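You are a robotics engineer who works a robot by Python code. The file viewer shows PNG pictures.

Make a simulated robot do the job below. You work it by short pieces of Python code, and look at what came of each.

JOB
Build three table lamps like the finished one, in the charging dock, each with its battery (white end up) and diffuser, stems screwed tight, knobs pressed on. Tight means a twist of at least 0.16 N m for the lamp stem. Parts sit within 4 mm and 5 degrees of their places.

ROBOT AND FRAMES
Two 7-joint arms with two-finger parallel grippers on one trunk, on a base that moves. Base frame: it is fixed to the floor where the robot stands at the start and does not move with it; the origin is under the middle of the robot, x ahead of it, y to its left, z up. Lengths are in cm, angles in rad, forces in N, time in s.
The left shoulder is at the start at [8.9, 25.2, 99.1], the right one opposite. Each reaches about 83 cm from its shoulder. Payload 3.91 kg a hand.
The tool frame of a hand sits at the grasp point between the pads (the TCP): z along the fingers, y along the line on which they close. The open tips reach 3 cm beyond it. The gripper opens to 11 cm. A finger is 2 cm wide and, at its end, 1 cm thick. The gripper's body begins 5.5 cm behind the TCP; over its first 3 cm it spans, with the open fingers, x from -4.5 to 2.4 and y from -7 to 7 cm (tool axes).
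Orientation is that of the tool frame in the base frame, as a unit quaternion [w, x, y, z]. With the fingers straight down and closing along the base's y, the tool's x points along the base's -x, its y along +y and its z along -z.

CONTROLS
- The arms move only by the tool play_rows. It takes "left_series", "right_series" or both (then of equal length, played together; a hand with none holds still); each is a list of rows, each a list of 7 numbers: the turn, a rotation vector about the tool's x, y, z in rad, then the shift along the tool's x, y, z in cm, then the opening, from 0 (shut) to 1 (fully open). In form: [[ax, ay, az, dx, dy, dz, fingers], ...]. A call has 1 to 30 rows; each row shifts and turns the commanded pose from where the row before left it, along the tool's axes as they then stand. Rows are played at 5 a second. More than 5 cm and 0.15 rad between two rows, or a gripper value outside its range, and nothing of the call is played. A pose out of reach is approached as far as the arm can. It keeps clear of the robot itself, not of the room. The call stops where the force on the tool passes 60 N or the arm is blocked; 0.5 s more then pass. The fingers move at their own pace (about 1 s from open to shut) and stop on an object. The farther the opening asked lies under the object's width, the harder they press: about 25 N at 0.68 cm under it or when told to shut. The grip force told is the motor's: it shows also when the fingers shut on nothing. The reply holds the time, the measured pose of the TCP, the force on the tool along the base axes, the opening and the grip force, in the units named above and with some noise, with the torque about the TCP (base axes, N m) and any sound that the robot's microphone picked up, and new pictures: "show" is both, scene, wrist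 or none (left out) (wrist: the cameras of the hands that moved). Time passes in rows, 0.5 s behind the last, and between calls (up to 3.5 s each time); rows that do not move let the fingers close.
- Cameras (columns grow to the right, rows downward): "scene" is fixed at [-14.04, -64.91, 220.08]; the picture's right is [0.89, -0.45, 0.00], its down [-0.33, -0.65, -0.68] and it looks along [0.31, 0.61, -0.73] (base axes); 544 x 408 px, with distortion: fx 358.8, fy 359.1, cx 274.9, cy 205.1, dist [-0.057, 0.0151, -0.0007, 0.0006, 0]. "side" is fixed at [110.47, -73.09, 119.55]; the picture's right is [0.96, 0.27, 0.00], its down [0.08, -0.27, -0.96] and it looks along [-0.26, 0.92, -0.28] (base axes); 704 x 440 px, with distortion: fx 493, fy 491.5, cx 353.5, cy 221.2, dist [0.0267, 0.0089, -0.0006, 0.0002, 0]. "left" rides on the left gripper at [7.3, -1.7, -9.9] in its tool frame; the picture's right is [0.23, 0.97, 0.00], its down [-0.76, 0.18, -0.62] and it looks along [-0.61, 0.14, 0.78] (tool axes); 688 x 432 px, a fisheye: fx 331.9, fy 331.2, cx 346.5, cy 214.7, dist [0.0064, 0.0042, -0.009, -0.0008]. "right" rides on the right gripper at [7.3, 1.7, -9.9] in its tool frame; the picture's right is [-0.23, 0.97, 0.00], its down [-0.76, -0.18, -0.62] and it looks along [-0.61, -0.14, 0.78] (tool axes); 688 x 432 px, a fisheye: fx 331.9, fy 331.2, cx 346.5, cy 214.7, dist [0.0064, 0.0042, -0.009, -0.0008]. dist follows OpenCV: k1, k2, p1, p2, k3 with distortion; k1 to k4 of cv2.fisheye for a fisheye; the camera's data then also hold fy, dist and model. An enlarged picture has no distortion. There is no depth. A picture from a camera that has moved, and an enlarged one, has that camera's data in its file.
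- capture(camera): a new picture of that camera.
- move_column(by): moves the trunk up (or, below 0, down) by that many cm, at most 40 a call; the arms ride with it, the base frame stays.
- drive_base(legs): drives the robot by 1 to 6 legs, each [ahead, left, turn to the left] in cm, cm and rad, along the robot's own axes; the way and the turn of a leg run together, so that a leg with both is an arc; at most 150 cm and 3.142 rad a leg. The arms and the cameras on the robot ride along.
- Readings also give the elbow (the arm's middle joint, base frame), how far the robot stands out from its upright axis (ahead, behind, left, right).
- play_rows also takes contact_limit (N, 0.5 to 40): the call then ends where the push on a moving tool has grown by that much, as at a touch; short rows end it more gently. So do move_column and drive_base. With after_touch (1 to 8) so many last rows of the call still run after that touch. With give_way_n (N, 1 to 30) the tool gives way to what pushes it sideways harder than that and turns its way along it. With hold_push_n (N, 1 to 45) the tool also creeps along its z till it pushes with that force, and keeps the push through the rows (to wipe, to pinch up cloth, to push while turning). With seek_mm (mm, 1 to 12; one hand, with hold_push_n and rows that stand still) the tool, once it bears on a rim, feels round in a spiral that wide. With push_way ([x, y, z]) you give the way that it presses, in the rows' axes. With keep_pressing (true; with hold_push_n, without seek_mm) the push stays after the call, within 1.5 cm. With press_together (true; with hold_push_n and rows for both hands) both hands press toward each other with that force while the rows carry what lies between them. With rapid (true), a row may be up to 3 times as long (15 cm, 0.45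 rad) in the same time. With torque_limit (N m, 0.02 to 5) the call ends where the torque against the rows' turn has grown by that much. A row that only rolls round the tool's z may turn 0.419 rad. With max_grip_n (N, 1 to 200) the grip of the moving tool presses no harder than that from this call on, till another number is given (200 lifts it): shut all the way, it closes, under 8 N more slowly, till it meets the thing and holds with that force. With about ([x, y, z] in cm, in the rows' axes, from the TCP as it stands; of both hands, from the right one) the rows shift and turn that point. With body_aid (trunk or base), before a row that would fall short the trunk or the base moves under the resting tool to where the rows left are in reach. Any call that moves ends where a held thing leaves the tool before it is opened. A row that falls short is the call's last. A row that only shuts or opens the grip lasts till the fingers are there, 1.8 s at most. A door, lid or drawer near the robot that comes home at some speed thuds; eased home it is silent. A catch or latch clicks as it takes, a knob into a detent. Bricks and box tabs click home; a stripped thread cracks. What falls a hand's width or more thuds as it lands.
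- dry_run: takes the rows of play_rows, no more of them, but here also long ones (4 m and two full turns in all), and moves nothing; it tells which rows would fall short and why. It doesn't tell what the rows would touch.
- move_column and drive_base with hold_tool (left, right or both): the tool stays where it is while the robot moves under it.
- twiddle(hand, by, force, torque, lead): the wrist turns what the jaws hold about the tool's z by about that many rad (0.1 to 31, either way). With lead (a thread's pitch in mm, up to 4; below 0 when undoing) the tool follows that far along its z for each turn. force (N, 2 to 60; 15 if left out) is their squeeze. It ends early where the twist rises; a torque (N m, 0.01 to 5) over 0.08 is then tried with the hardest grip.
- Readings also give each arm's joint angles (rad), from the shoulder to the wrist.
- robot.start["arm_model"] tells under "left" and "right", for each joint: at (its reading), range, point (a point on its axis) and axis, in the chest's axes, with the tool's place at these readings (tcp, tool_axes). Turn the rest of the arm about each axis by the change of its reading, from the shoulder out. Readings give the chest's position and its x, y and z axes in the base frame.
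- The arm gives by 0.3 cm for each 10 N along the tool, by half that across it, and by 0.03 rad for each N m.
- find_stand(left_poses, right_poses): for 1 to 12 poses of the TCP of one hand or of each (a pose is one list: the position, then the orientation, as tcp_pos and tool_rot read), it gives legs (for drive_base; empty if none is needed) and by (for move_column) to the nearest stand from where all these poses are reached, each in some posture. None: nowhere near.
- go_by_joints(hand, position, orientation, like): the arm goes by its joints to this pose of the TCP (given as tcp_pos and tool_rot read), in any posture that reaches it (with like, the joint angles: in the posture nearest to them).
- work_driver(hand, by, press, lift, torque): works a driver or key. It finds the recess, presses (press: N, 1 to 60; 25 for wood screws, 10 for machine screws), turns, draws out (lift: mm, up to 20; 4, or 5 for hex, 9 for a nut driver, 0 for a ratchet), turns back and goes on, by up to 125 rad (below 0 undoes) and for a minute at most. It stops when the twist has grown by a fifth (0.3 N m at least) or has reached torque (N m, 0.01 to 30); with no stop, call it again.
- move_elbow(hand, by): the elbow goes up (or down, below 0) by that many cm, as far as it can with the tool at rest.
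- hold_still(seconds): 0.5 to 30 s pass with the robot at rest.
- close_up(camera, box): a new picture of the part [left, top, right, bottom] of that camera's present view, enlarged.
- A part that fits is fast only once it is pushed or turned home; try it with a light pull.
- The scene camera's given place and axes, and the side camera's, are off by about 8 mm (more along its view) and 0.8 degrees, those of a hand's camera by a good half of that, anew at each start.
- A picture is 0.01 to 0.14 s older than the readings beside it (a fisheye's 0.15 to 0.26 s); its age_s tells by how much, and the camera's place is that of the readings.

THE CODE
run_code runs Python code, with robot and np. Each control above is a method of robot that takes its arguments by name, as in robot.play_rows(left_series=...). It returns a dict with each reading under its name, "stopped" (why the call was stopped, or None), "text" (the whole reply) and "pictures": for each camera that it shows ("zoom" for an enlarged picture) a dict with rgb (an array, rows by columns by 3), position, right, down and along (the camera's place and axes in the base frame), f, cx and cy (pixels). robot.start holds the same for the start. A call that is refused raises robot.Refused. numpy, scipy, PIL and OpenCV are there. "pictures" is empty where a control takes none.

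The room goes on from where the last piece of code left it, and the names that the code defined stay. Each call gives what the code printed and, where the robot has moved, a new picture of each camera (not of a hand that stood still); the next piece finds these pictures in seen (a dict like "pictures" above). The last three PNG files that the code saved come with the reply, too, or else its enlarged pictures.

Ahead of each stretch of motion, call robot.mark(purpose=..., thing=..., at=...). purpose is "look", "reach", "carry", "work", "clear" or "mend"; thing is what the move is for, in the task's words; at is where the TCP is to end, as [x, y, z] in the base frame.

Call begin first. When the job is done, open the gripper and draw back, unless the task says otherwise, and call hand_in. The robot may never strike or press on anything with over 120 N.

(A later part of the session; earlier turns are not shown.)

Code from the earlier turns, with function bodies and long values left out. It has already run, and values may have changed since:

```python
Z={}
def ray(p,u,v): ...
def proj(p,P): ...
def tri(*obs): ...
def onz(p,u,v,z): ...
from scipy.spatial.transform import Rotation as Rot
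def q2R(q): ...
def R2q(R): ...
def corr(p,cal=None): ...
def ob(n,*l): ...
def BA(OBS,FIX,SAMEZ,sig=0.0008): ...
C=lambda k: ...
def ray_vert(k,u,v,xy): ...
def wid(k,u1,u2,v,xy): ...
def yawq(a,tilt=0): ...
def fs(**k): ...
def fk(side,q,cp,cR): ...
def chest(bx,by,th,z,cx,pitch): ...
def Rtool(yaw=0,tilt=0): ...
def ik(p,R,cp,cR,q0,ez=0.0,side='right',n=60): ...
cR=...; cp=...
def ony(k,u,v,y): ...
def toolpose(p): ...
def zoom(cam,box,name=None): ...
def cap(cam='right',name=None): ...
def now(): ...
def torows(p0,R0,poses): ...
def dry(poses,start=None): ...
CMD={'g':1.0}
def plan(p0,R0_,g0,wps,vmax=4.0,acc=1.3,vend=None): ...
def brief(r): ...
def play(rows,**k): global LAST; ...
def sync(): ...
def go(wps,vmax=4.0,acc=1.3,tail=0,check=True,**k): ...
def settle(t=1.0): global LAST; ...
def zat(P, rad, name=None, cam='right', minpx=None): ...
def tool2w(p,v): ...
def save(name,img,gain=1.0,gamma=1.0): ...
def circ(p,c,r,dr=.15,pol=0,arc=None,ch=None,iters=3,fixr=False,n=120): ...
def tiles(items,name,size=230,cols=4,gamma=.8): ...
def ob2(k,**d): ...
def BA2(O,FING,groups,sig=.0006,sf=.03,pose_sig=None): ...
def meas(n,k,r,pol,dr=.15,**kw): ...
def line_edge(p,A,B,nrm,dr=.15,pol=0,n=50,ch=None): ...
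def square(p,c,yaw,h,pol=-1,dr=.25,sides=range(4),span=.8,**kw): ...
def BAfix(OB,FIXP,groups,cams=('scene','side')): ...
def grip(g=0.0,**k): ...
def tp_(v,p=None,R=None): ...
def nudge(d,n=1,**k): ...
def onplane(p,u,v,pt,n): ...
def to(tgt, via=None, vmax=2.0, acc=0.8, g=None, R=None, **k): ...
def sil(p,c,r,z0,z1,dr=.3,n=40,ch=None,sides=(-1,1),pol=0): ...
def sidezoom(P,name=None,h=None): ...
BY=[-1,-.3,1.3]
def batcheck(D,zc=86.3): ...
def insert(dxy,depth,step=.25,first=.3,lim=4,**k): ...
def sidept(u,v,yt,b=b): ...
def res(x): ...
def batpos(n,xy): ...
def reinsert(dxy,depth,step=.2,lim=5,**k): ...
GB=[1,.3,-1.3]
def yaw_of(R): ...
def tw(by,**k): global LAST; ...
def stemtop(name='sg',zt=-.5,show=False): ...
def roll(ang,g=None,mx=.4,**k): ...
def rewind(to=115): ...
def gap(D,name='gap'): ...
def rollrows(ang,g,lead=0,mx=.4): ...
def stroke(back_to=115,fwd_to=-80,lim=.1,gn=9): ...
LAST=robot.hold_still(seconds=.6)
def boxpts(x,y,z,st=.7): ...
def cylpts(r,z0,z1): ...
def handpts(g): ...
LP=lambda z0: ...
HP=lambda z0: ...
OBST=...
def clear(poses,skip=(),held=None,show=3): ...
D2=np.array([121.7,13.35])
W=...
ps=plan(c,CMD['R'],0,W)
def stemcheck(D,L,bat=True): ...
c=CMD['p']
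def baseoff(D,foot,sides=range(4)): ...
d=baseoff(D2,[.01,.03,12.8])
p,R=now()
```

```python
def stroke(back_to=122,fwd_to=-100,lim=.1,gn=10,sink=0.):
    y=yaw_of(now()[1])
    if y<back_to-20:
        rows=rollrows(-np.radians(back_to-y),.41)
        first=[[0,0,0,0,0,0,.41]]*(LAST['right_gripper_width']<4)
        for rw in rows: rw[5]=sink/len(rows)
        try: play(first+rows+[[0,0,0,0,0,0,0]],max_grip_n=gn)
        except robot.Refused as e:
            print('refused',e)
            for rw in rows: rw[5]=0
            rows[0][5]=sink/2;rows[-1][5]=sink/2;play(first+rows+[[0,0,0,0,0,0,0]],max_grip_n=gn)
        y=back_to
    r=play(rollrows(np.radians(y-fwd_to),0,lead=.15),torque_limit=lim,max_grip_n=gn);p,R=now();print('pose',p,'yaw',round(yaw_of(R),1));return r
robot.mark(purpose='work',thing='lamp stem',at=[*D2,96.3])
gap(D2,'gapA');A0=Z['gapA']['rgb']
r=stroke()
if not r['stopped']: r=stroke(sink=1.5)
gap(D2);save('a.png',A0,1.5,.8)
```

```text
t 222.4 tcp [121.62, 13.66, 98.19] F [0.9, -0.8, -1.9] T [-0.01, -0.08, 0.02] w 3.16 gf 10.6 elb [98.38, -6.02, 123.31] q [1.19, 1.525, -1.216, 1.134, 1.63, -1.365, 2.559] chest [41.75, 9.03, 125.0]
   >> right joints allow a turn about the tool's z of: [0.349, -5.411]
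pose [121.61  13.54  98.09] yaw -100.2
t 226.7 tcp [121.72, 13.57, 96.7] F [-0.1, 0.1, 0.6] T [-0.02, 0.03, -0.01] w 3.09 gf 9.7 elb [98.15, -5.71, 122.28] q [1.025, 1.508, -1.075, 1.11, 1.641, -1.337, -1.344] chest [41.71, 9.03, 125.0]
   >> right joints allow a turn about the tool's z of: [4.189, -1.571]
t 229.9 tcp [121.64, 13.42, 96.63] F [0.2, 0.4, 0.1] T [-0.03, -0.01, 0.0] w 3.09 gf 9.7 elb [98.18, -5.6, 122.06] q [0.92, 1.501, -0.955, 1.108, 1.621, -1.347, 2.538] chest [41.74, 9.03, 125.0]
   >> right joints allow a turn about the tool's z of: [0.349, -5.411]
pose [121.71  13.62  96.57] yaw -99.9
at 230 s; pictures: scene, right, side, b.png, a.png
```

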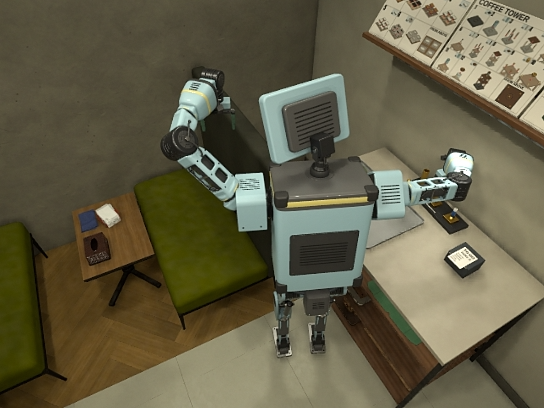

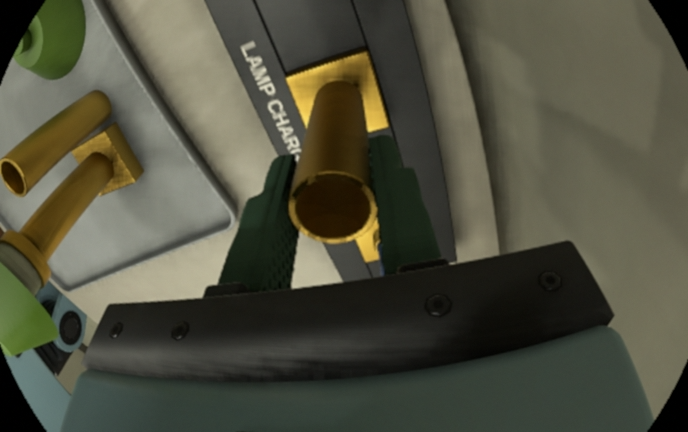

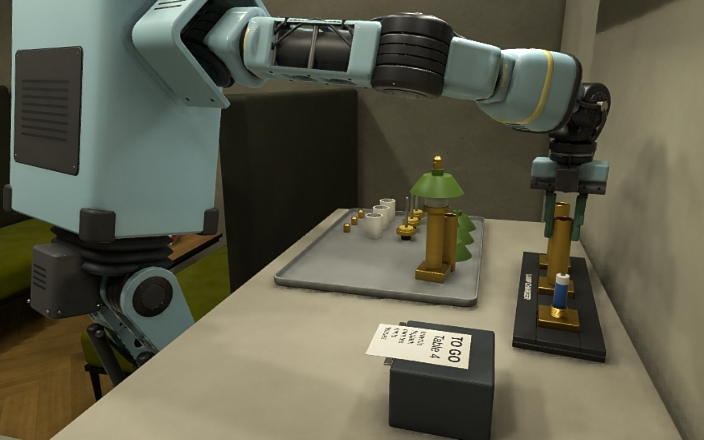

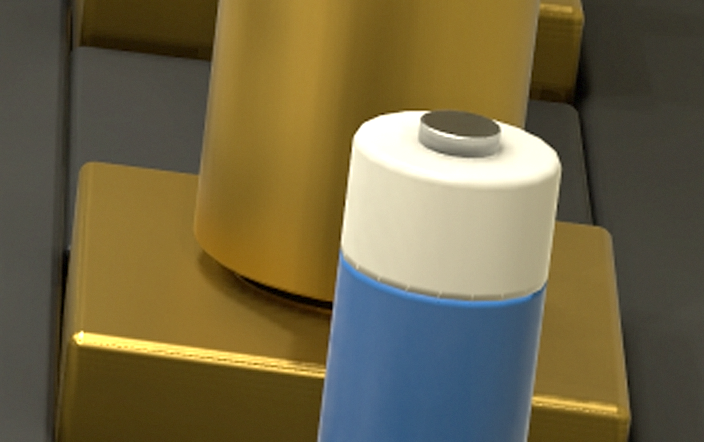

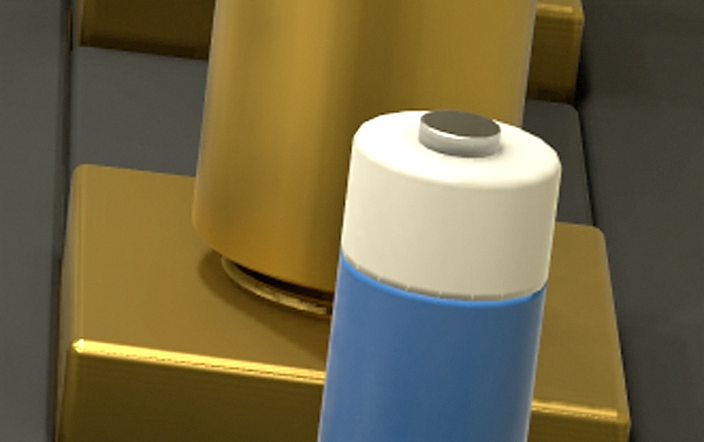

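```python
def finish():
    y=yaw_of(now()[1]);by=np.radians(y+100)
    if by<.9:
        play([[0,0,0,0,0,0,.41]]+rollrows(-np.radians(20-y),.41),max_grip_n=200);by=2.0
    return tw(float(min(by,2.0)),lead=1.5,torque=.25)
for i in range(3):
    r=stroke(fwd_to=-100 if i<2 else -10)
    if r['stopped']: break
r=finish();gap(D2)
```

```text
t 235.0 tcp [121.62, 13.51, 96.53] F [0.9, 0.1, 2.9] T [-0.02, -0.01, 0.05] w 3.18 gf 10.2 elb [98.31, -5.78, 121.87] q [0.812, 1.497, -0.834, 1.112, 1.609, -1.354, -1.335] chest [41.7, 9.03, 125.01]
   >> right joints allow a turn about the tool's z of: [4.189, -1.571]
t 237.9 tcp [121.63, 13.46, 96.48] F [2.2, -1.7, 1.7] T [-0.01, -0.08, 0.02] w 3.18 gf 9.4 elb [98.79, -5.97, 122.38] q [0.894, 1.504, -0.937, 1.115, 1.621, -1.339, 2.545] chest [41.63, 8.89, 125.12]
   >> right joints allow a turn about the tool's z of: [0.349, -5.411]
pose [121.69  13.45  96.55] yaw -100.0
t 242.2 tcp [121.64, 13.38, 96.34] F [0.6, 1.0, -0.1] T [0.01, 0.02, 0.01] w 3.17 gf 9.6 elb [98.32, -5.68, 122.07] q [0.789, 1.497, -0.819, 1.112, 1.614, -1.346, -1.337] chest [41.63, 8.91, 125.12]
   >> right joints allow a turn about the tool's z of: [4.189, -1.571]
t 245.0 tcp [121.56, 13.48, 96.42] F [1.4, -0.6, 0.3] T [0.0, -0.09, 0.05] w 3.17 gf 9.7 elb [98.54, -5.71, 121.75] q [0.714, 1.492, -0.735, 1.119, 1.592, -1.351, 2.546] chest [41.64, 8.88, 125.12]
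   >> right joints allow a turn about the tool's z of: [0.349, -5.411]
pose [121.57  13.42  96.34] yaw -99.9
t 249.3 tcp [121.5, 13.47, 96.49] F [1.6, 0.7, 0.7] T [-0.01, -0.03, -0.02] w 3.12 gf 9.9 elb [98.42, -6.04, 121.95] q [0.737, 1.492, -0.764, 1.114, 1.604, -1.349, -1.333] chest [41.76, 8.87, 125.22]
   >> right joints allow a turn about the tool's z of: [4.189, -1.571]
t 251.3 tcp [121.5, 13.46, 96.42] F [1.0, -3.0, 1.8] T [-0.07, -0.02, 0.02] w 3.08 gf 9.2 elb [98.34, -6.29, 121.57] q [0.702, 1.48, -0.71, 1.105, 1.583, -1.368, 0.974] chest [41.75, 8.83, 125.22]
   >> right joints allow a turn about the tool's z of: [1.92, -3.84]
pose [121.58  13.42  96.41] yaw -10.2
t 264.0 tcp [121.44, 13.38, 96.42] F [0.1, -0.3, 0.4] T [-0.03, 0.01, -0.04] w 4.78 gf 0.0 elb [98.06, -5.99, 121.58] q [0.656, 1.482, -0.667, 1.114, 1.583, -1.363, 1.517] chest [41.75, 8.86, 125.22]
   >> fingers rolled: 0.838 | strokes: 2 | stopped: the twist at the wrist rose to the torque asked for
pose [121.55  13.51  96.43] yaw -41.2
at 264 s; pictures: scene, right, side, b.png
```

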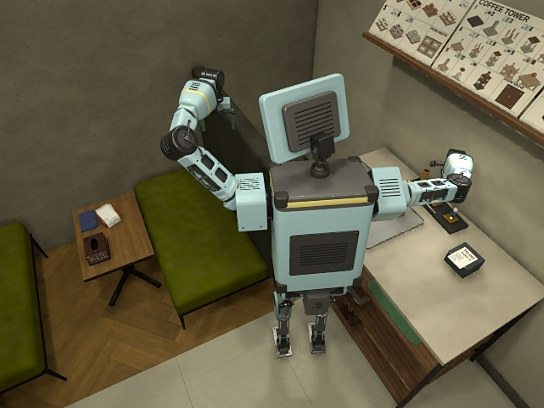

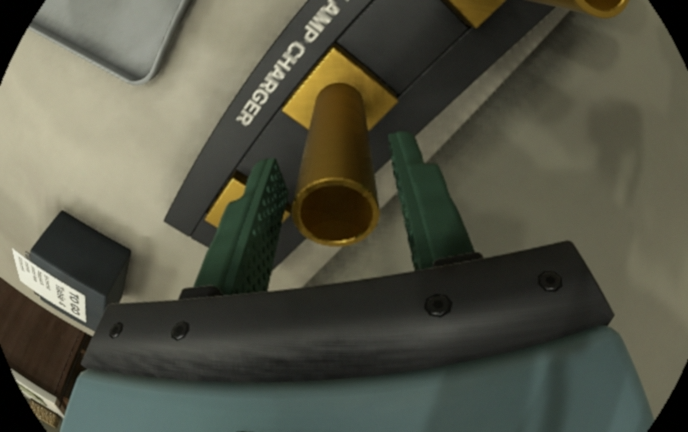

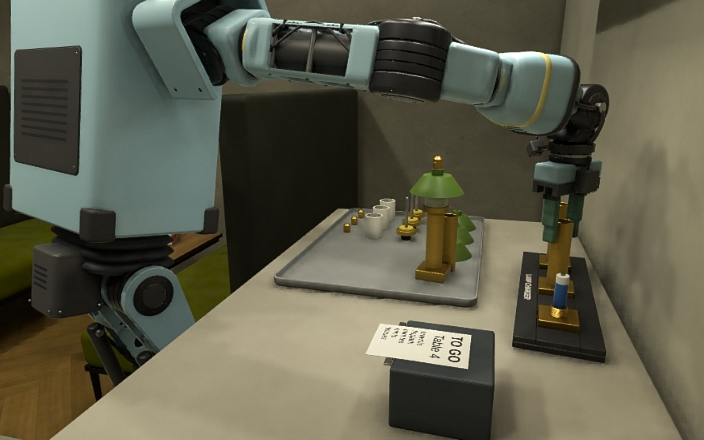

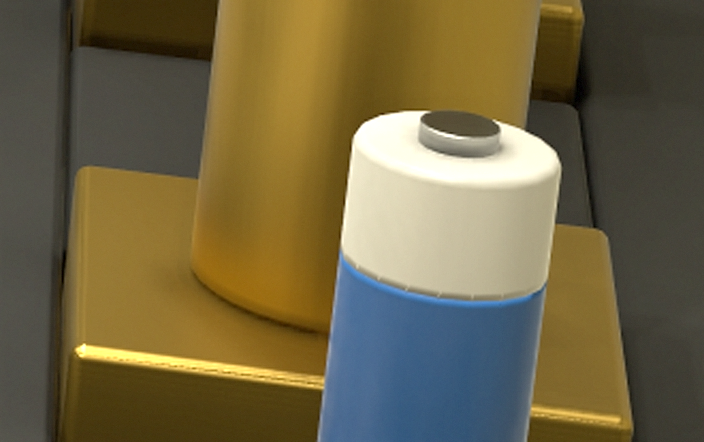

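```python
OBST['L2']=([121.7,13.35],[(82,4),(85,4),(85.01,1.6),(96.7,1.6)])
a=zat([102.3,21.9,88],7,'st3v');print(proj(C('st3v'),[[102.3,21.92,93.75],[102.3,21.92,82.2]]))
S3=np.array([102.3,21.9]);RT=Rtool(np.radians(64),np.radians(-35));ZC=1.6
G3=np.array([*S3,91.9])-RT[:,2]*ZC;print(G3)
clear([(G3-RT[:,2]*d,RT,.43) for d in(0,1,2,4,6)],skip=['st3'])
sync();CMD['g']=.435;CMD['R']=Rtool(np.radians(yaw_of(CMD['R'])));c=CMD['p']
PRE=G3-RT[:,2]*5.5
W=[([c[0],c[1],101],),([115,21,107],Rtool(np.radians(10),np.radians(-12))),(G3-RT[:,2]*11,RT,.43)]
ps=plan(CMD['p'],CMD['R'],CMD['g'],W+[(PRE,),(G3,)]);clear(ps[3:],skip=['st3'],show=4)
print(len(ps),robot.dry_run(right_series=torows(CMD['p'],CMD['R'],ps)[:30])['text'])
def armclear(q,cp,cR):
    pts=fk('right',q,cp,cR)[2];t=np.linspace(0,1,30)[:,None];F=pts[3]*(1-t)+pts[5]*t;rad=np.interp(t[:,0],[0,.15,.3,.5,.85,1],[6.5,6,4.5,6.8,6.8,5.5])
    return (np.linalg.norm(F-[99.95,17.15,106],axis=1)-rad-.9).min(),pts[3]
cp=np.array(LAST['chest position']);cR=np.array(LAST['chest axes']).T
for ez in(0,.3):
    q=np.array(LAST['right_joint angles'])
    for p_,R_,g_ in ps: q,e,er,_=ik(p_,R_,cp,cR,q,ez=ez,n=14)
    print(q,e,armclear(q,cp,cR))
```

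```text
Traceback (most recent call last):
  File "code88", line 2, in <module>
    a=zat([102.3,21.9,88],7,'st3v');print(proj(C('st3v'),[[102.3,21.92,93.75],[102.3,21.92,82.2]]))
  File "code23", line 6, in zat
    return zoom(cam,[max(0,uv[0]-h),max(0,uv[1]-h),min(W,uv[0]+h),min(H,uv[1]+h)],name)
  File "code21", line 13, in zoom
    p=dict(robot.close_up(camera=cam,box=[float(b) for b in box])['pictures']['zoom']);p['cam']=cam
           ~~~~~~~~~~~~~~^^^^^^^^^^^^^^^^^^^^^^^^^^^^^^^^^^^^^^^^
Refused: -44.35619246391711 is not a number from 0 to 432
at 264 s; pictures: none, as the robot has not moved
```

```python
S3=np.array([102.3,21.9]);RT=Rtool(np.radians(64),np.radians(-35));ZC=1.6
G3=np.array([*S3,91.9])-RT[:,2]*ZC;print(G3)
clear([(G3-RT[:,2]*d,RT,.43) for d in(0,1,2,4,6)],skip=['st3'])
sync();CMD['g']=.435;CMD['R']=Rtool(np.radians(yaw_of(CMD['R'])));c=CMD['p']
PRE=G3-RT[:,2]*5.5
W=[([c[0],c[1],101],),([115,21,107],Rtool(np.radians(10),np.radians(-12))),(G3-RT[:,2]*11,RT,.43)]
ps=plan(CMD['p'],CMD['R'],CMD['g'],W+[(PRE,),(G3,)]);clear(ps[3:],skip=['st3'],show=4)
print(len(ps),robot.dry_run(right_series=torows(CMD['p'],CMD['R'],ps)[:30])['text'])
def armclear(q,cp,cR):
    pts=fk('right',q,cp,cR)[2];t=np.linspace(0,1,30)[:,None];F=pts[3]*(1-t)+pts[5]*t;rad=np.interp(t[:,0],[0,.15,.3,.5,.85,1],[6.5,6,4.5,6.8,6.8,5.5])
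    return round(float((np.linalg.norm(F-[99.95,17.15,106],axis=1)-rad-.9).min()),1),pts[3]
cp=np.array(LAST['chest position']);cR=np.array(LAST['chest axes']).T
for ez in(0,.3):
    q=np.array(LAST['right_joint angles'])
    for p_,R_,g_ in ps: q,e,er,_=ik(p_,R_,cp,cR,q,ez=ez,n=14)
    print(q,e,armclear(q,cp,cR))
```

```text
[102.7   22.72  93.21]
clear [('lamp', 2.2, [103, 23, 93]), ('sh1', 7.6, [103, 23, 93]), ('L3', 9.2, [103, 23, 94])]
clear [('lamp', 2.2, [103, 23, 93]), ('L2', 3.3, [121, 14, 103]), ('wall', 4.4, [120, 15, 104]), ('L3', 7.5, [120, 15, 104])]
22 every row is in reach
[ 1.5   1.17 -1.71  1.33  1.71 -1.77  0.24] 2.842170943040401e-14 (1.7, array([ 98.96,   5.26, 120.48]))
[ 1.82  1.12 -2.2   1.33  1.89 -1.62  0.21] 2.842170943040401e-14 (3.4, array([ 98.98,   7.18, 124.21]))
at 264 s; pictures: scene, side
```

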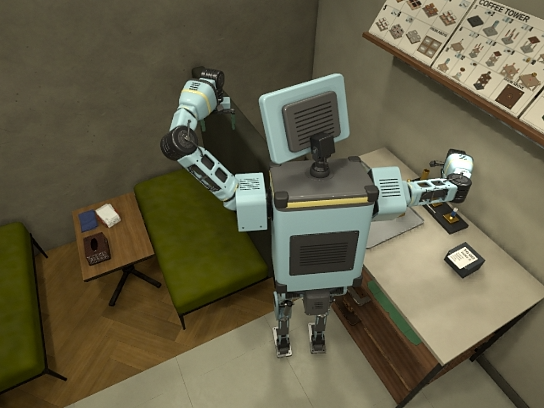

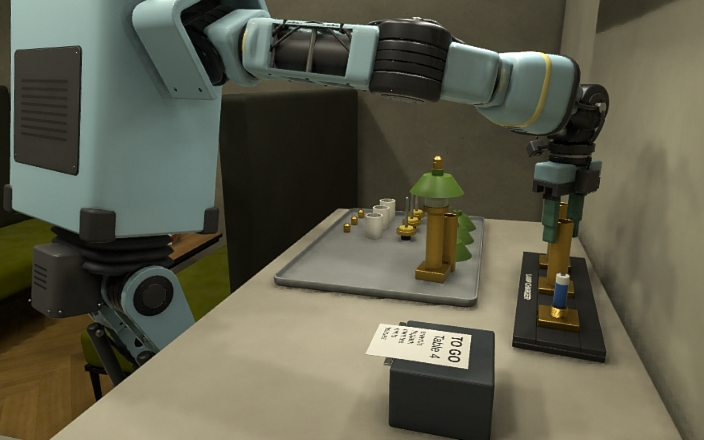

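```python
robot.mark(purpose='reach',thing='lamp stem',at=[float(x) for x in G3])
go(W)
r=robot.move_elbow(hand='right',by=7);LAST=r;brief(r)
p,R=settle(.5)
cp=np.array(LAST['chest position']);cR=np.array(LAST['chest axes']).T;q=np.array(LAST['right_joint angles']);print(armclear(q,cp,cR))
a=zat([102.3,21.9,91],5,'st3v');save('a.png',a['rgb'],1.3,.8)
```

```text
t 268.2 tcp [105.61, 28.58, 102.18] F [0.0, -0.1, 0.2] T [0.04, -0.04, -0.01] w 4.78 gf 0.0 elb [98.29, 10.18, 122.49] q [1.662, 1.038, -1.653, 1.094, 1.695, -2.004, 0.162] chest [41.74, 8.87, 125.2]
   >> right joints allow a turn about the tool's z of: [2.793, -3.142]
t 270.1 tcp [105.61, 28.58, 102.19] F [0.1, -0.6, -0.2] T [0.01, 0.01, 0.01] w 4.78 gf 0.1 elb [96.88, 13.05, 129.69] q [2.082, 0.906, -2.484, 1.093, 2.131, -1.728, 0.059] chest [41.75, 8.83, 125.25]
at [105.35  28.45 102.19] err [-0.12  0.06 -0.03] rot err [ 0.28 -0.11 -0.14] F [-0.7, -0.2, -0.7] w 4.78
(12.4, array([ 97.08,  12.99, 129.78]))
at 271 s; pictures: scene, right, side, a.png
```

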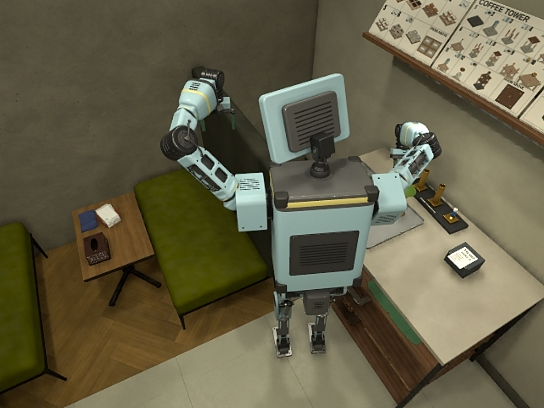

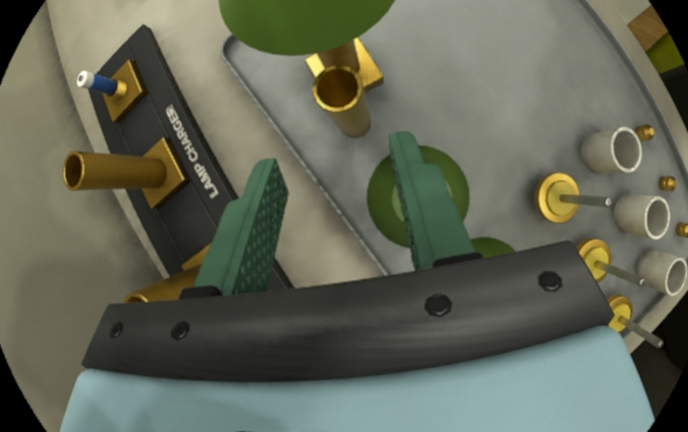

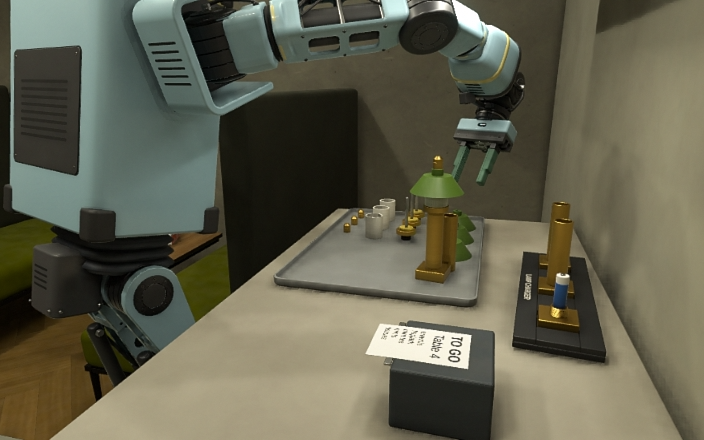

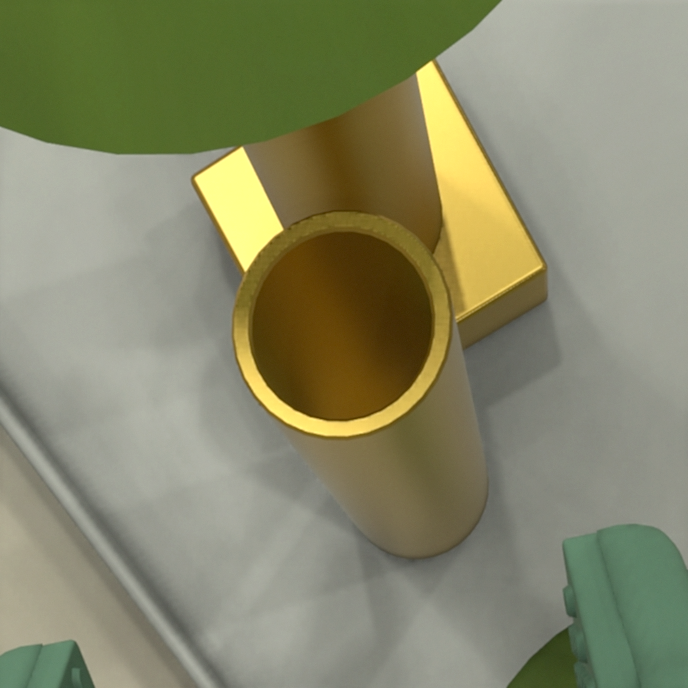

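```python
f=circ(Z['st3v'],[102.3,21.9,93.75],1.33,dr=.3,pol=1);print(f['c'],f['r'],f['frac']);tiles([(Z['st3v'],f,'s3')],'t.png')
assert f['frac']>.7
S3=f['c'][:2];G3=np.array([*S3,91.9])-RT[:,2]*ZC
cp=np.array(LAST['chest position']);cR=np.array(LAST['chest axes']).T;q=np.array(LAST['right_joint angles'])
for d in np.linspace(11,0,12): q,e,er,_=ik(G3-RT[:,2]*d,RT,cp,cR,q,n=12)
print(q,armclear(q,cp,cR))
to(G3-RT[:,2]*4.5,vmax=2.5)
q=np.array(LAST['right_joint angles']);ac=armclear(q,cp,cR);print(ac)
if ac[0]>6.5:
    to(G3,vmax=1,acc=.5,contact_limit=4);print(armclear(np.array(LAST['right_joint angles']),cp,cR))
p,R=now();print(p,G3)
a=zat([*S3,93.75],4,'st3v');save('a.png',a['rgb'],1.3,.8)
```

```text
[102.06  21.97  93.75] 1.449695392840789 0.375
Traceback (most recent call last):
  File "code91", line 2, in <module>
    assert f['frac']>.7
           ^^^^^^^^^^^^
AssertionError
at 271 s; pictures: t.png
```

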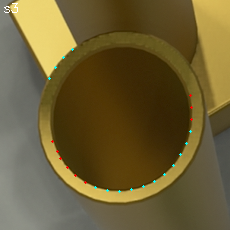

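```python
c0=onz(C('st3v'),343,325,93.75)
f=circ(Z['st3v'],c0,1.32,dr=.12,pol=1);print(c0,f['c'],f['r'],f['frac']);tiles([(Z['st3v'],f,'s3')],'t.png')
assert f['frac']>.7
S3=f['c'][:2];G3=np.array([*S3,91.9])-RT[:,2]*ZC
cp=np.array(LAST['chest position']);cR=np.array(LAST['chest axes']).T;q=np.array(LAST['right_joint angles'])
for d in np.linspace(11,0,12): q,e,er,_=ik(G3-RT[:,2]*d,RT,cp,cR,q,n=12)
print(q,armclear(q,cp,cR))
to(G3-RT[:,2]*4.5,vmax=2.5)
q=np.array(LAST['right_joint angles']);ac=armclear(q,cp,cR);print(ac)
if ac[0]>6.5:
    to(G3,vmax=1,acc=.5,contact_limit=4);print(armclear(np.array(LAST['right_joint angles']),cp,cR))
p,R=now();print(p,G3)
a=zat([*S3,93.75],4,'st3v');save('a.png',a['rgb'],1.3,.8)
```

```text
[102.05  22.12  93.75] [102.1   22.12  93.75] 1.3189937494711756 0.6583333333333333
Traceback (most recent call last):
  File "code92", line 3, in <module>
    assert f['frac']>.7
           ^^^^^^^^^^^^
AssertionError
at 271 s; pictures: t.png
```

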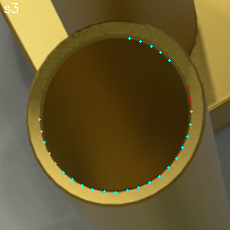

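```python
S3=f['c'][:2];G3=np.array([*S3,91.9])-RT[:,2]*ZC
cp=np.array(LAST['chest position']);cR=np.array(LAST['chest axes']).T;q=np.array(LAST['right_joint angles'])
for d in np.linspace(11,0,12): q,e,er,_=ik(G3-RT[:,2]*d,RT,cp,cR,q,n=12)
print(q,armclear(q,cp,cR))
to(G3-RT[:,2]*4.5,vmax=2.5)
q=np.array(LAST['right_joint angles']);ac=armclear(q,cp,cR);print(ac)
if ac[0]>6.5:
    to(G3,vmax=1,acc=.5,contact_limit=4);print(armclear(np.array(LAST['right_joint angles']),cp,cR))
p,R=now();print(p,G3)
a=zat([*S3,93.75],4,'st3v');save('a.png',a['rgb'],1.3,.8)
```

```text
[ 2.    1.02 -2.53  1.33  2.06 -1.5   0.16] (4.8, array([ 98.42,   9.55, 127.12]))
t 272.3 tcp [103.63, 25.1, 96.79] F [0.3, 0.3, 0.8] T [0.01, 0.0, -0.02] w 4.78 gf 0.1 elb [98.41, 9.09, 125.97] q [1.902, 1.065, -2.238, 1.257, 1.941, -1.691, 0.178] chest [41.58, 8.77, 125.25]
   >> right joints allow a turn about the tool's z of: [2.793, -3.142]
(6.6, array([ 98.63,   8.87, 125.78]))
t 274.8 tcp [102.61, 23.13, 93.29] F [-0.6, 0.7, 0.4] T [0.03, -0.01, 0.05] w 4.78 gf 0.1 elb [98.77, 7.36, 124.14] q [1.81, 1.108, -2.194, 1.314, 1.895, -1.621, 0.208] chest [41.59, 8.81, 125.22]
   >> right joints allow a turn about the tool's z of: [2.793, -3.142]
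(3.5, array([ 98.9 ,   7.54, 124.14]))
[102.51  23.17  93.2 ] [102.5   22.94  93.21]
at 275 s; pictures: scene, right, side, a.png
```

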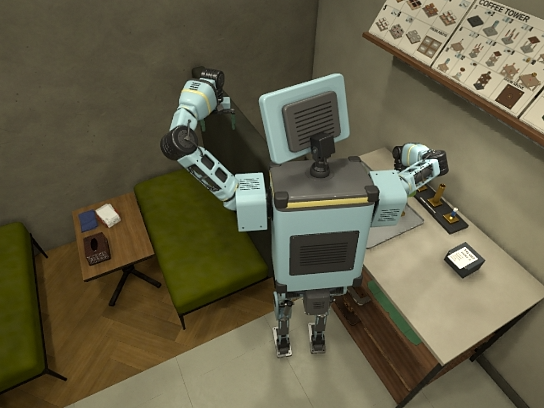

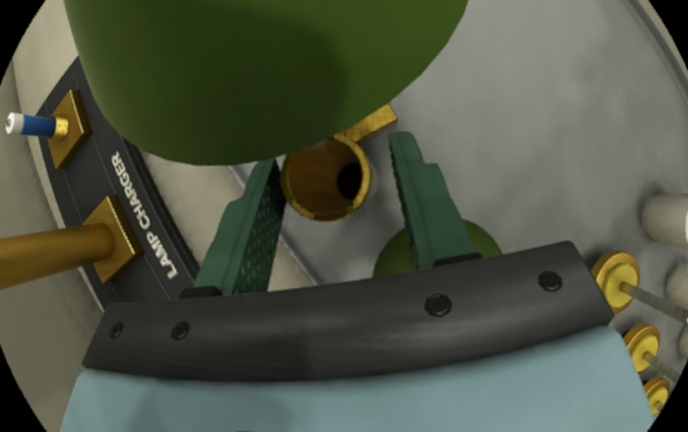

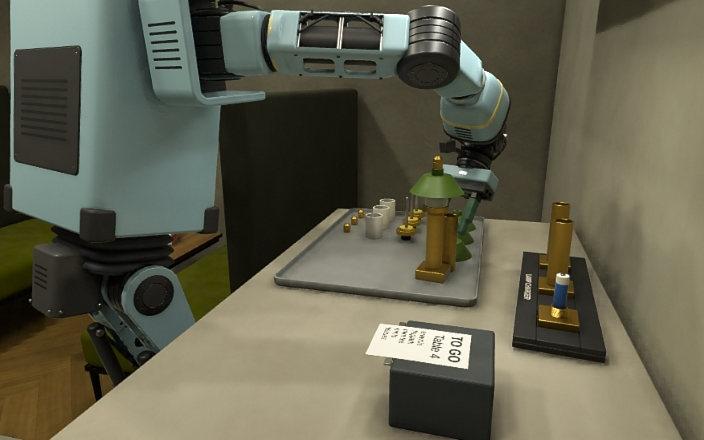

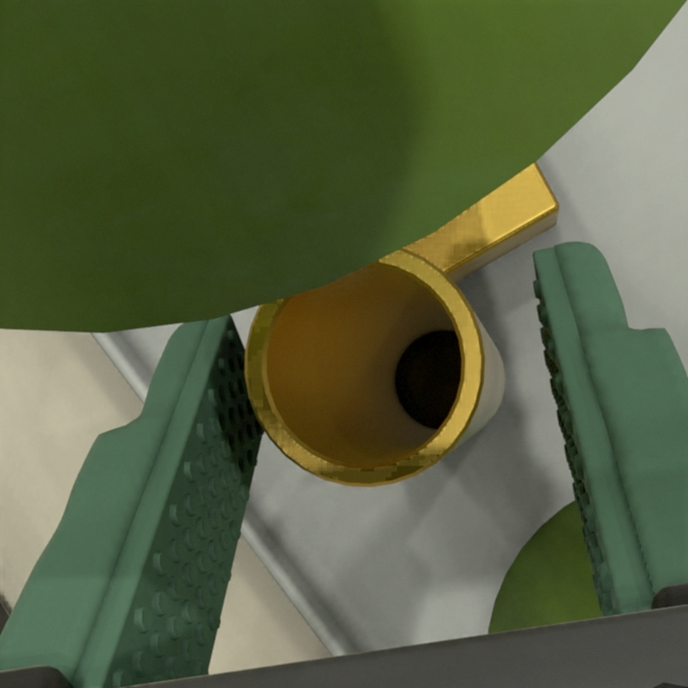

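```python
p,R=now();a=Z['st3v'];c0=onz(C('st3v'),364,367,93.75)
f=circ(a,c0,1.56,dr=.12,pol=-1,arc=(64-110,64+110),ch=GB);print(f['c'],f['r'],f['frac']);tiles([(a,f,'s3')],'t.png')
ax=np.array([*f['c'][:2],91.9]);t=R.T@(ax-p);print('axis point in tool',t)
assert f['frac']>.6 and abs(t[1])<.6 and abs(t[0])<.5
d=[t[0]*.6,t[1]*.8,0]
play([[0,0,0,*map(float,d),CMD['g']],[0,0,0,0,0,0,0]],max_grip_n=200);CMD['g']=0;CMD['p']=CMD['p']+CMD['R']@d
p,R=settle(.5)
a=zat([*S3,93.75],4,'st3g');f=circ(a,f['c'],1.56,dr=.2,pol=-1,arc=(64-60,64+60),ch=GB,fixr=True);print(f['c'],f['frac'])
TOP3=R.T@(f['c']-p);FOOT3=R.T@(f['c']-[0,0,11.5]-p);print(TOP3,FOOT3);save('a.png',a['rgb'],1.3,.8)
```

```text
[102.07  22.14  93.75] 1.5699378078472321 0.8666666666666667
axis point in tool [ 0.17 -0.06  1.71]
t 275.4 tcp [102.75, 23.1, 93.14] F [-0.1, 1.0, 0.2] T [0.03, -0.02, 0.0] w 3.19 gf 25.2 elb [98.91, 7.38, 123.98] q [1.81, 1.112, -2.194, 1.318, 1.894, -1.621, 0.206] chest [41.59, 8.81, 125.22]
   >> right joints allow a turn about the tool's z of: [2.793, -3.142]
at [102.63  22.97  93.15] err [ 0.04 -0.07 -0.18] rot err [ 0.24 -0.12 -0.23] F [-0.5, 0.4, 1.0] w 3.19
[102.18  22.07  93.75] 0.85
[1.17 0.01 0.08] [-5.39  0.01  9.54]
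at 276 s; pictures: scene, right, side, t.png, a.png
```

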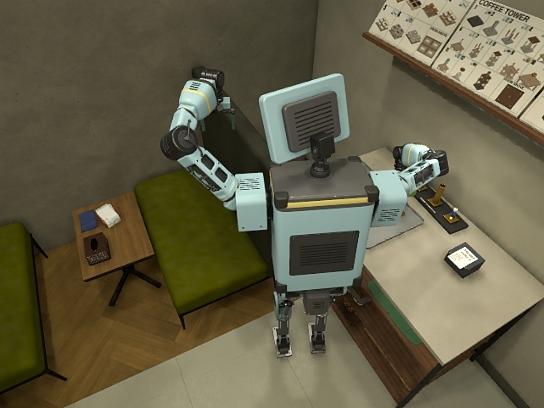

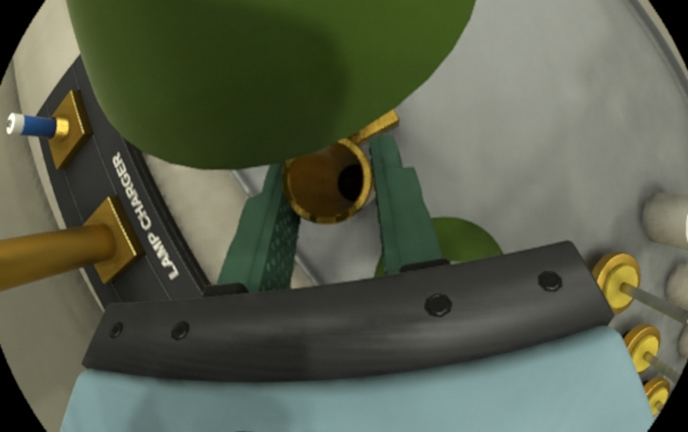

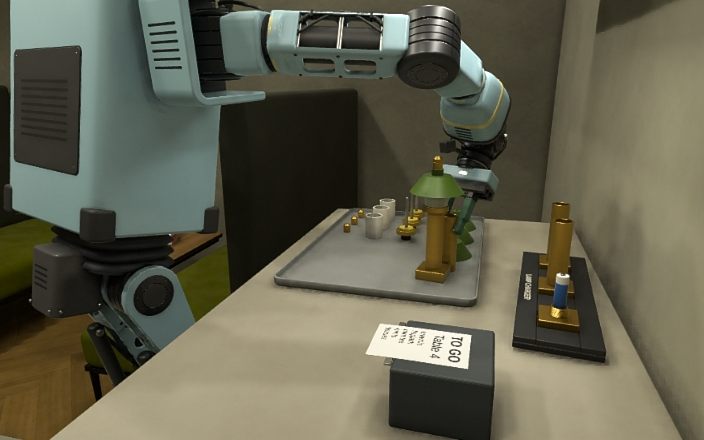

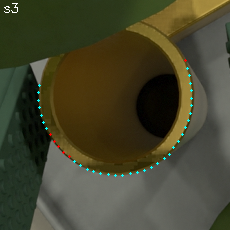

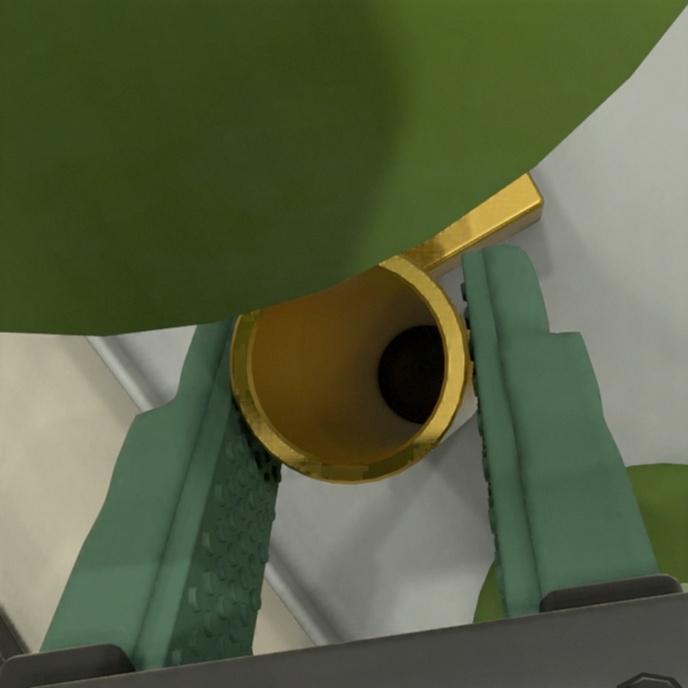

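```python
D1=np.array([120.9,.87]);RT2=Rtool(np.radians(122),np.radians(-35));c=CMD['p']
H=np.array([*D1,92.3])-RT2@FOOT3;print(H)
W=[(c+[.15,.35,1.3],),(c+[1.7,3,4.8],),([109,25,103],),([113.5,13,107],Rtool(np.radians(98),np.radians(-35))),(H+[-1,1.2,3.3],RT2),(H+[0,0,1.5],),(H,)]
ax=(FOOT3-TOP3)/11.5;e1=np.cross(ax,[0,1,0]);Cy=cylpts(1.6,0,11.5);HS=TOP3+Cy[:,:1]*e1+Cy[:,1:2]*np.array([0,1,0])+Cy[:,2:]*ax
del OBST['st3']
ps=plan(c,CMD['R'],0,W,vmax=3,acc=.6);print(len(ps));d=clear(ps[2:],skip=['L1'],held=(.29,HS),show=5)
cp=np.array(LAST['chest position']);cR=np.array(LAST['chest axes']).T;q=np.array(LAST['right_joint angles']);mn=99
for p_,R_,g_ in ps: q,e,er,_=ik(p_,R_,cp,cR,q,n=12);mn=min(mn,armclear(q,cp,cR)[0])
print('arm',mn,q)
if d>.8 and mn>3:
    robot.mark(purpose='carry',thing='lamp stem',at=[float(x) for x in H-[0,0,6.8]])
    go(W,vmax=3,acc=.6);p,R=settle(.7)
    a=zat([*D1,90],4,'i1');save('a.png',a['rgb'],1.3,.8);save('b.png',sidezoom([*D1,93],'i1s',h=58)['rgb'],1.3,.8)
```

```text
[120.35   1.77 103.2 ]
20
clear [('lamp', 1.5, [103, 24, 96]), ('sh1', 2.9, [104, 26, 97]), ('L2', 4.7, [114, 12, 107]), ('wall', 6.3, [120, 2, 103]), ('L3', 9.3, [105, 26, 100])]
arm 3.8 [ 2.35  1.8  -2.2   1.55  0.88 -1.78 -1.18]
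t 280.2 tcp [120.25, 1.66, 102.98] F [-0.3, 0.0, -2.0] T [0.02, 0.01, 0.01] w 3.19 gf 25.0 elb [95.43, -13.49, 121.48] q [2.161, 1.792, -2.047, 1.567, 0.932, -1.742, -1.147] chest [41.72, 8.84, 125.11]
   >> right joints allow a turn about the tool's z of: [4.363, -1.92]
at [120.21   1.61 103.14] err [-0.13 -0.16 -0.06] rot err [ 0.27 -0.21  0.18] F [0.8, -0.6, -0.5] w 3.19
at 281 s; pictures: scene, right, side, a.png, b.png
```

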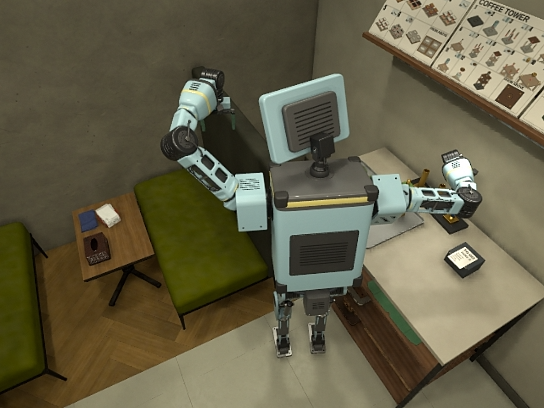

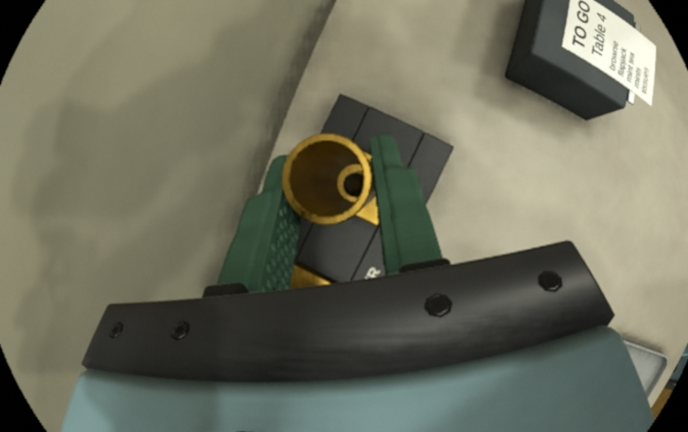

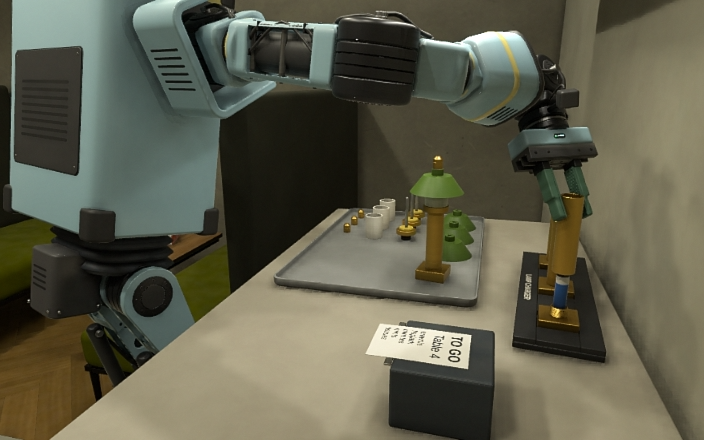

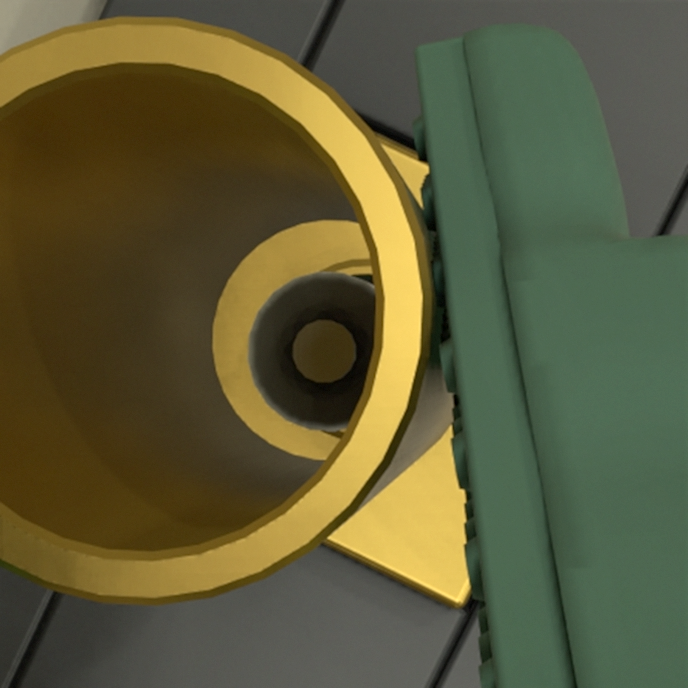

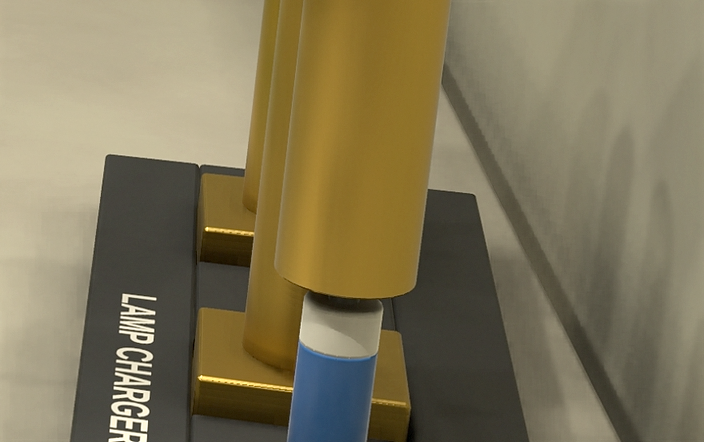

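```python
p,R=now();a=Z['i1'];ft=p+R@FOOT3
fs_=circ(a,onz(C('i1'),330,340,ft[2]),1.28,dr=.15,pol=-1,arc=(122+10-180,122+170-180+0),fixr=False)
fs2=circ(a,onz(C('i1'),330,340,ft[2]),1.28,dr=.15,pol=-1,arc=(-75,120),fixr=False)
ft_=circ(a,onz(C('i1'),324,351,91.5),.35,dr=.1,pol=-1)
print('foot model',ft,'fit',fs_['c'],fs_['r'],fs_['frac'],fs2['c'],fs2['r'],fs2['frac'],'terminal',ft_['c'],ft_['r'])
cn=onz(C('i1'),464,606,84.85);print('base corner',cn,'-> centre',cn+Rot.from_euler('z',np.radians(-4.2)).apply([2.77,-2.77,0]))
s2=sil(Z['i1s'],D1,1.56,ft[2]+.3,ft[2]+4,dr=.3,ch=GB,pol=-1,sides=(1,));s3=sil(Z['i1s'],D1,.9,88.5,89.7,dr=.4,ch=BY,pol=-1);print('side stem',s2['off'],'bat',s3['off'])
tiles([(a,fs_,'foot'),(a,fs2,'foot'),(a,ft_,'term'),(Z['i1s'],s2,'s')],'t.png')
```

```text
foot model [120.81   0.76  92.24] fit [120.84   0.74  92.24] 1.2980822534428702 0.9833333333333333 [120.84   0.74  92.24] 1.29832673546521 0.95 terminal [120.94   0.9   91.5 ] 0.35520439379401364
base corner [118.34   3.74  84.85] -> centre [120.9    0.77  84.85]
side stem [-0.05 -0.07] bat [-0.04 -0.04]
at 281 s; pictures: t.png
```

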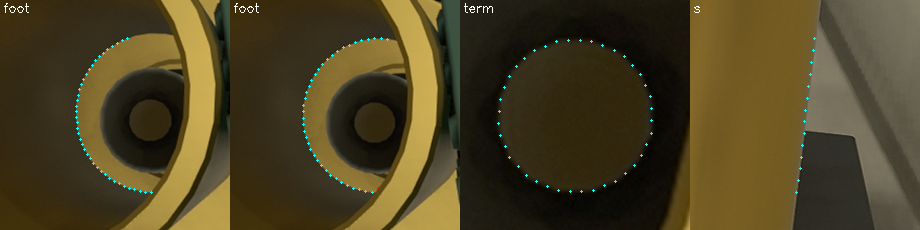

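```python
c=CMD['p'];go([(c+[.02,.06,-5.5],)],vmax=1.0,acc=.35,contact_limit=4)
p,R=settle(.5);ft=p+R@FOOT3
a=zat([*D1,86.5],2.5,'i1');save('a.png',a['rgb'],2,.7);save('b.png',sidezoom([*D1,88],'i1s')['rgb'],1.3,.8)
a=zat([*D1,85],5,'i2');g=square(a,[*D1,84.85],np.radians(-4.2),2.76,span=.9,dr=.25,ch=GB);print(ft,g['c'],np.degrees(g['yaw']),g['h'],g['frac']);tiles([(a,g,'b')],'t.png',size=500)
```

```text
t 283.9 tcp [120.29, 1.92, 97.64] F [-0.2, 0.3, -0.6] T [0.02, 0.04, 0.01] w 3.19 gf 25.0 elb [95.98, -12.4, 122.34] q [2.068, 1.723, -2.194, 1.499, 0.997, -1.553, -1.035] chest [41.71, 8.62, 125.45]
   >> right joints allow a turn about the tool's z of: [4.189, -1.92]
at [120.31   1.82  97.66] err [-0.05 -0.01 -0.04] rot err [ 0.24 -0.17  0.22] F [-0.1, -0.3, -0.8] w 3.19
[120.9    0.97  86.76] [120.97   0.82  84.85] -3.577713633357114 2.7751795660713245 0.5070422535211268
at 284 s; pictures: scene, right, side, a.png, b.png, t.png
```

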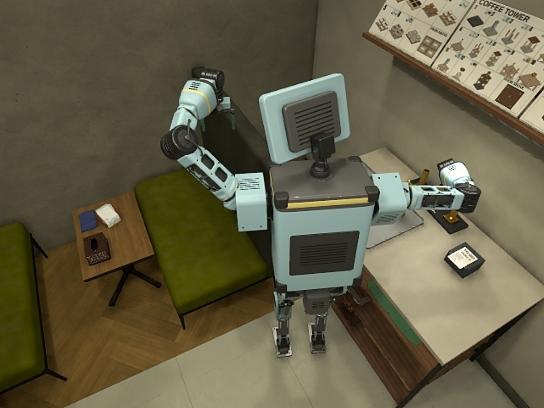

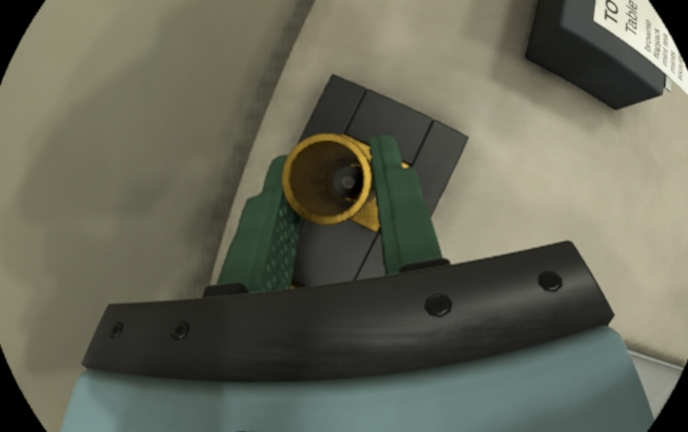

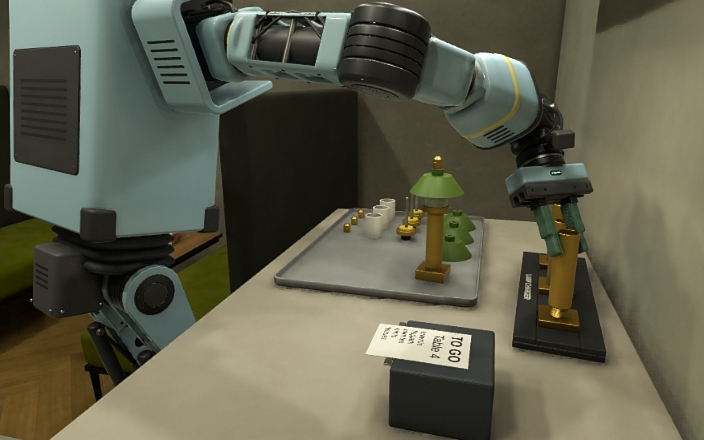

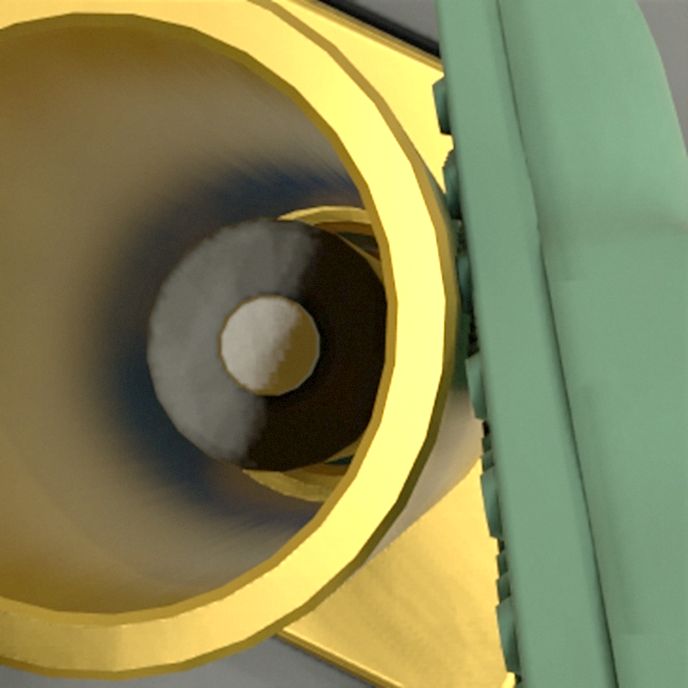

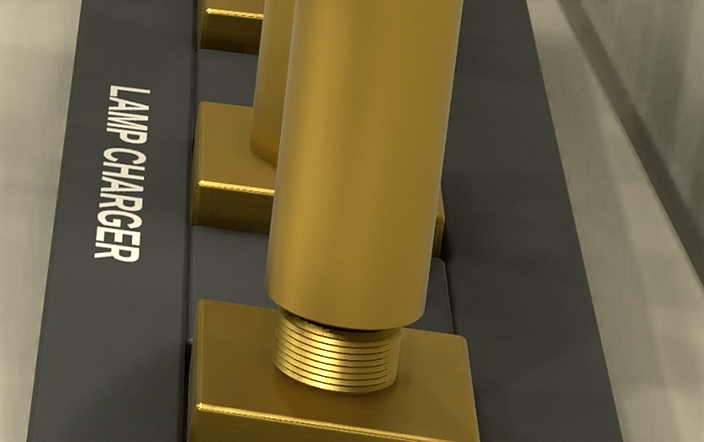

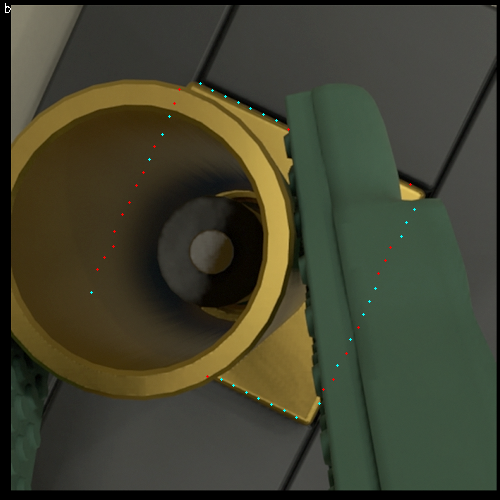

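```python
reinsert([-.08,-.09],1.9,lim=5);p,R=now();print('foot',p+R@FOOT3)
save('b.png',sidezoom([*D1,88],'i1s')['rgb'],1.3,.8)
```

```text
t 286.1 tcp [120.15, 1.79, 97.41] F [-1.0, -0.5, 0.3] T [0.04, 0.01, -0.03] w 3.19 gf 24.9 elb [96.33, -11.87, 122.34] q [2.059, 1.73, -2.192, 1.508, 0.997, -1.55, -1.03] chest [41.67, 8.58, 125.45]
   >> right joints allow a turn about the tool's z of: [4.189, -1.92] | stopped in row 6 (right hand): the force on the tool changed by as much as was asked; the commanded pose now lies on the row's line, as far along as the tool got
[120.2    1.7   97.31]
foot [120.81   0.84  86.41]
at 286 s; pictures: scene, side, b.png
```

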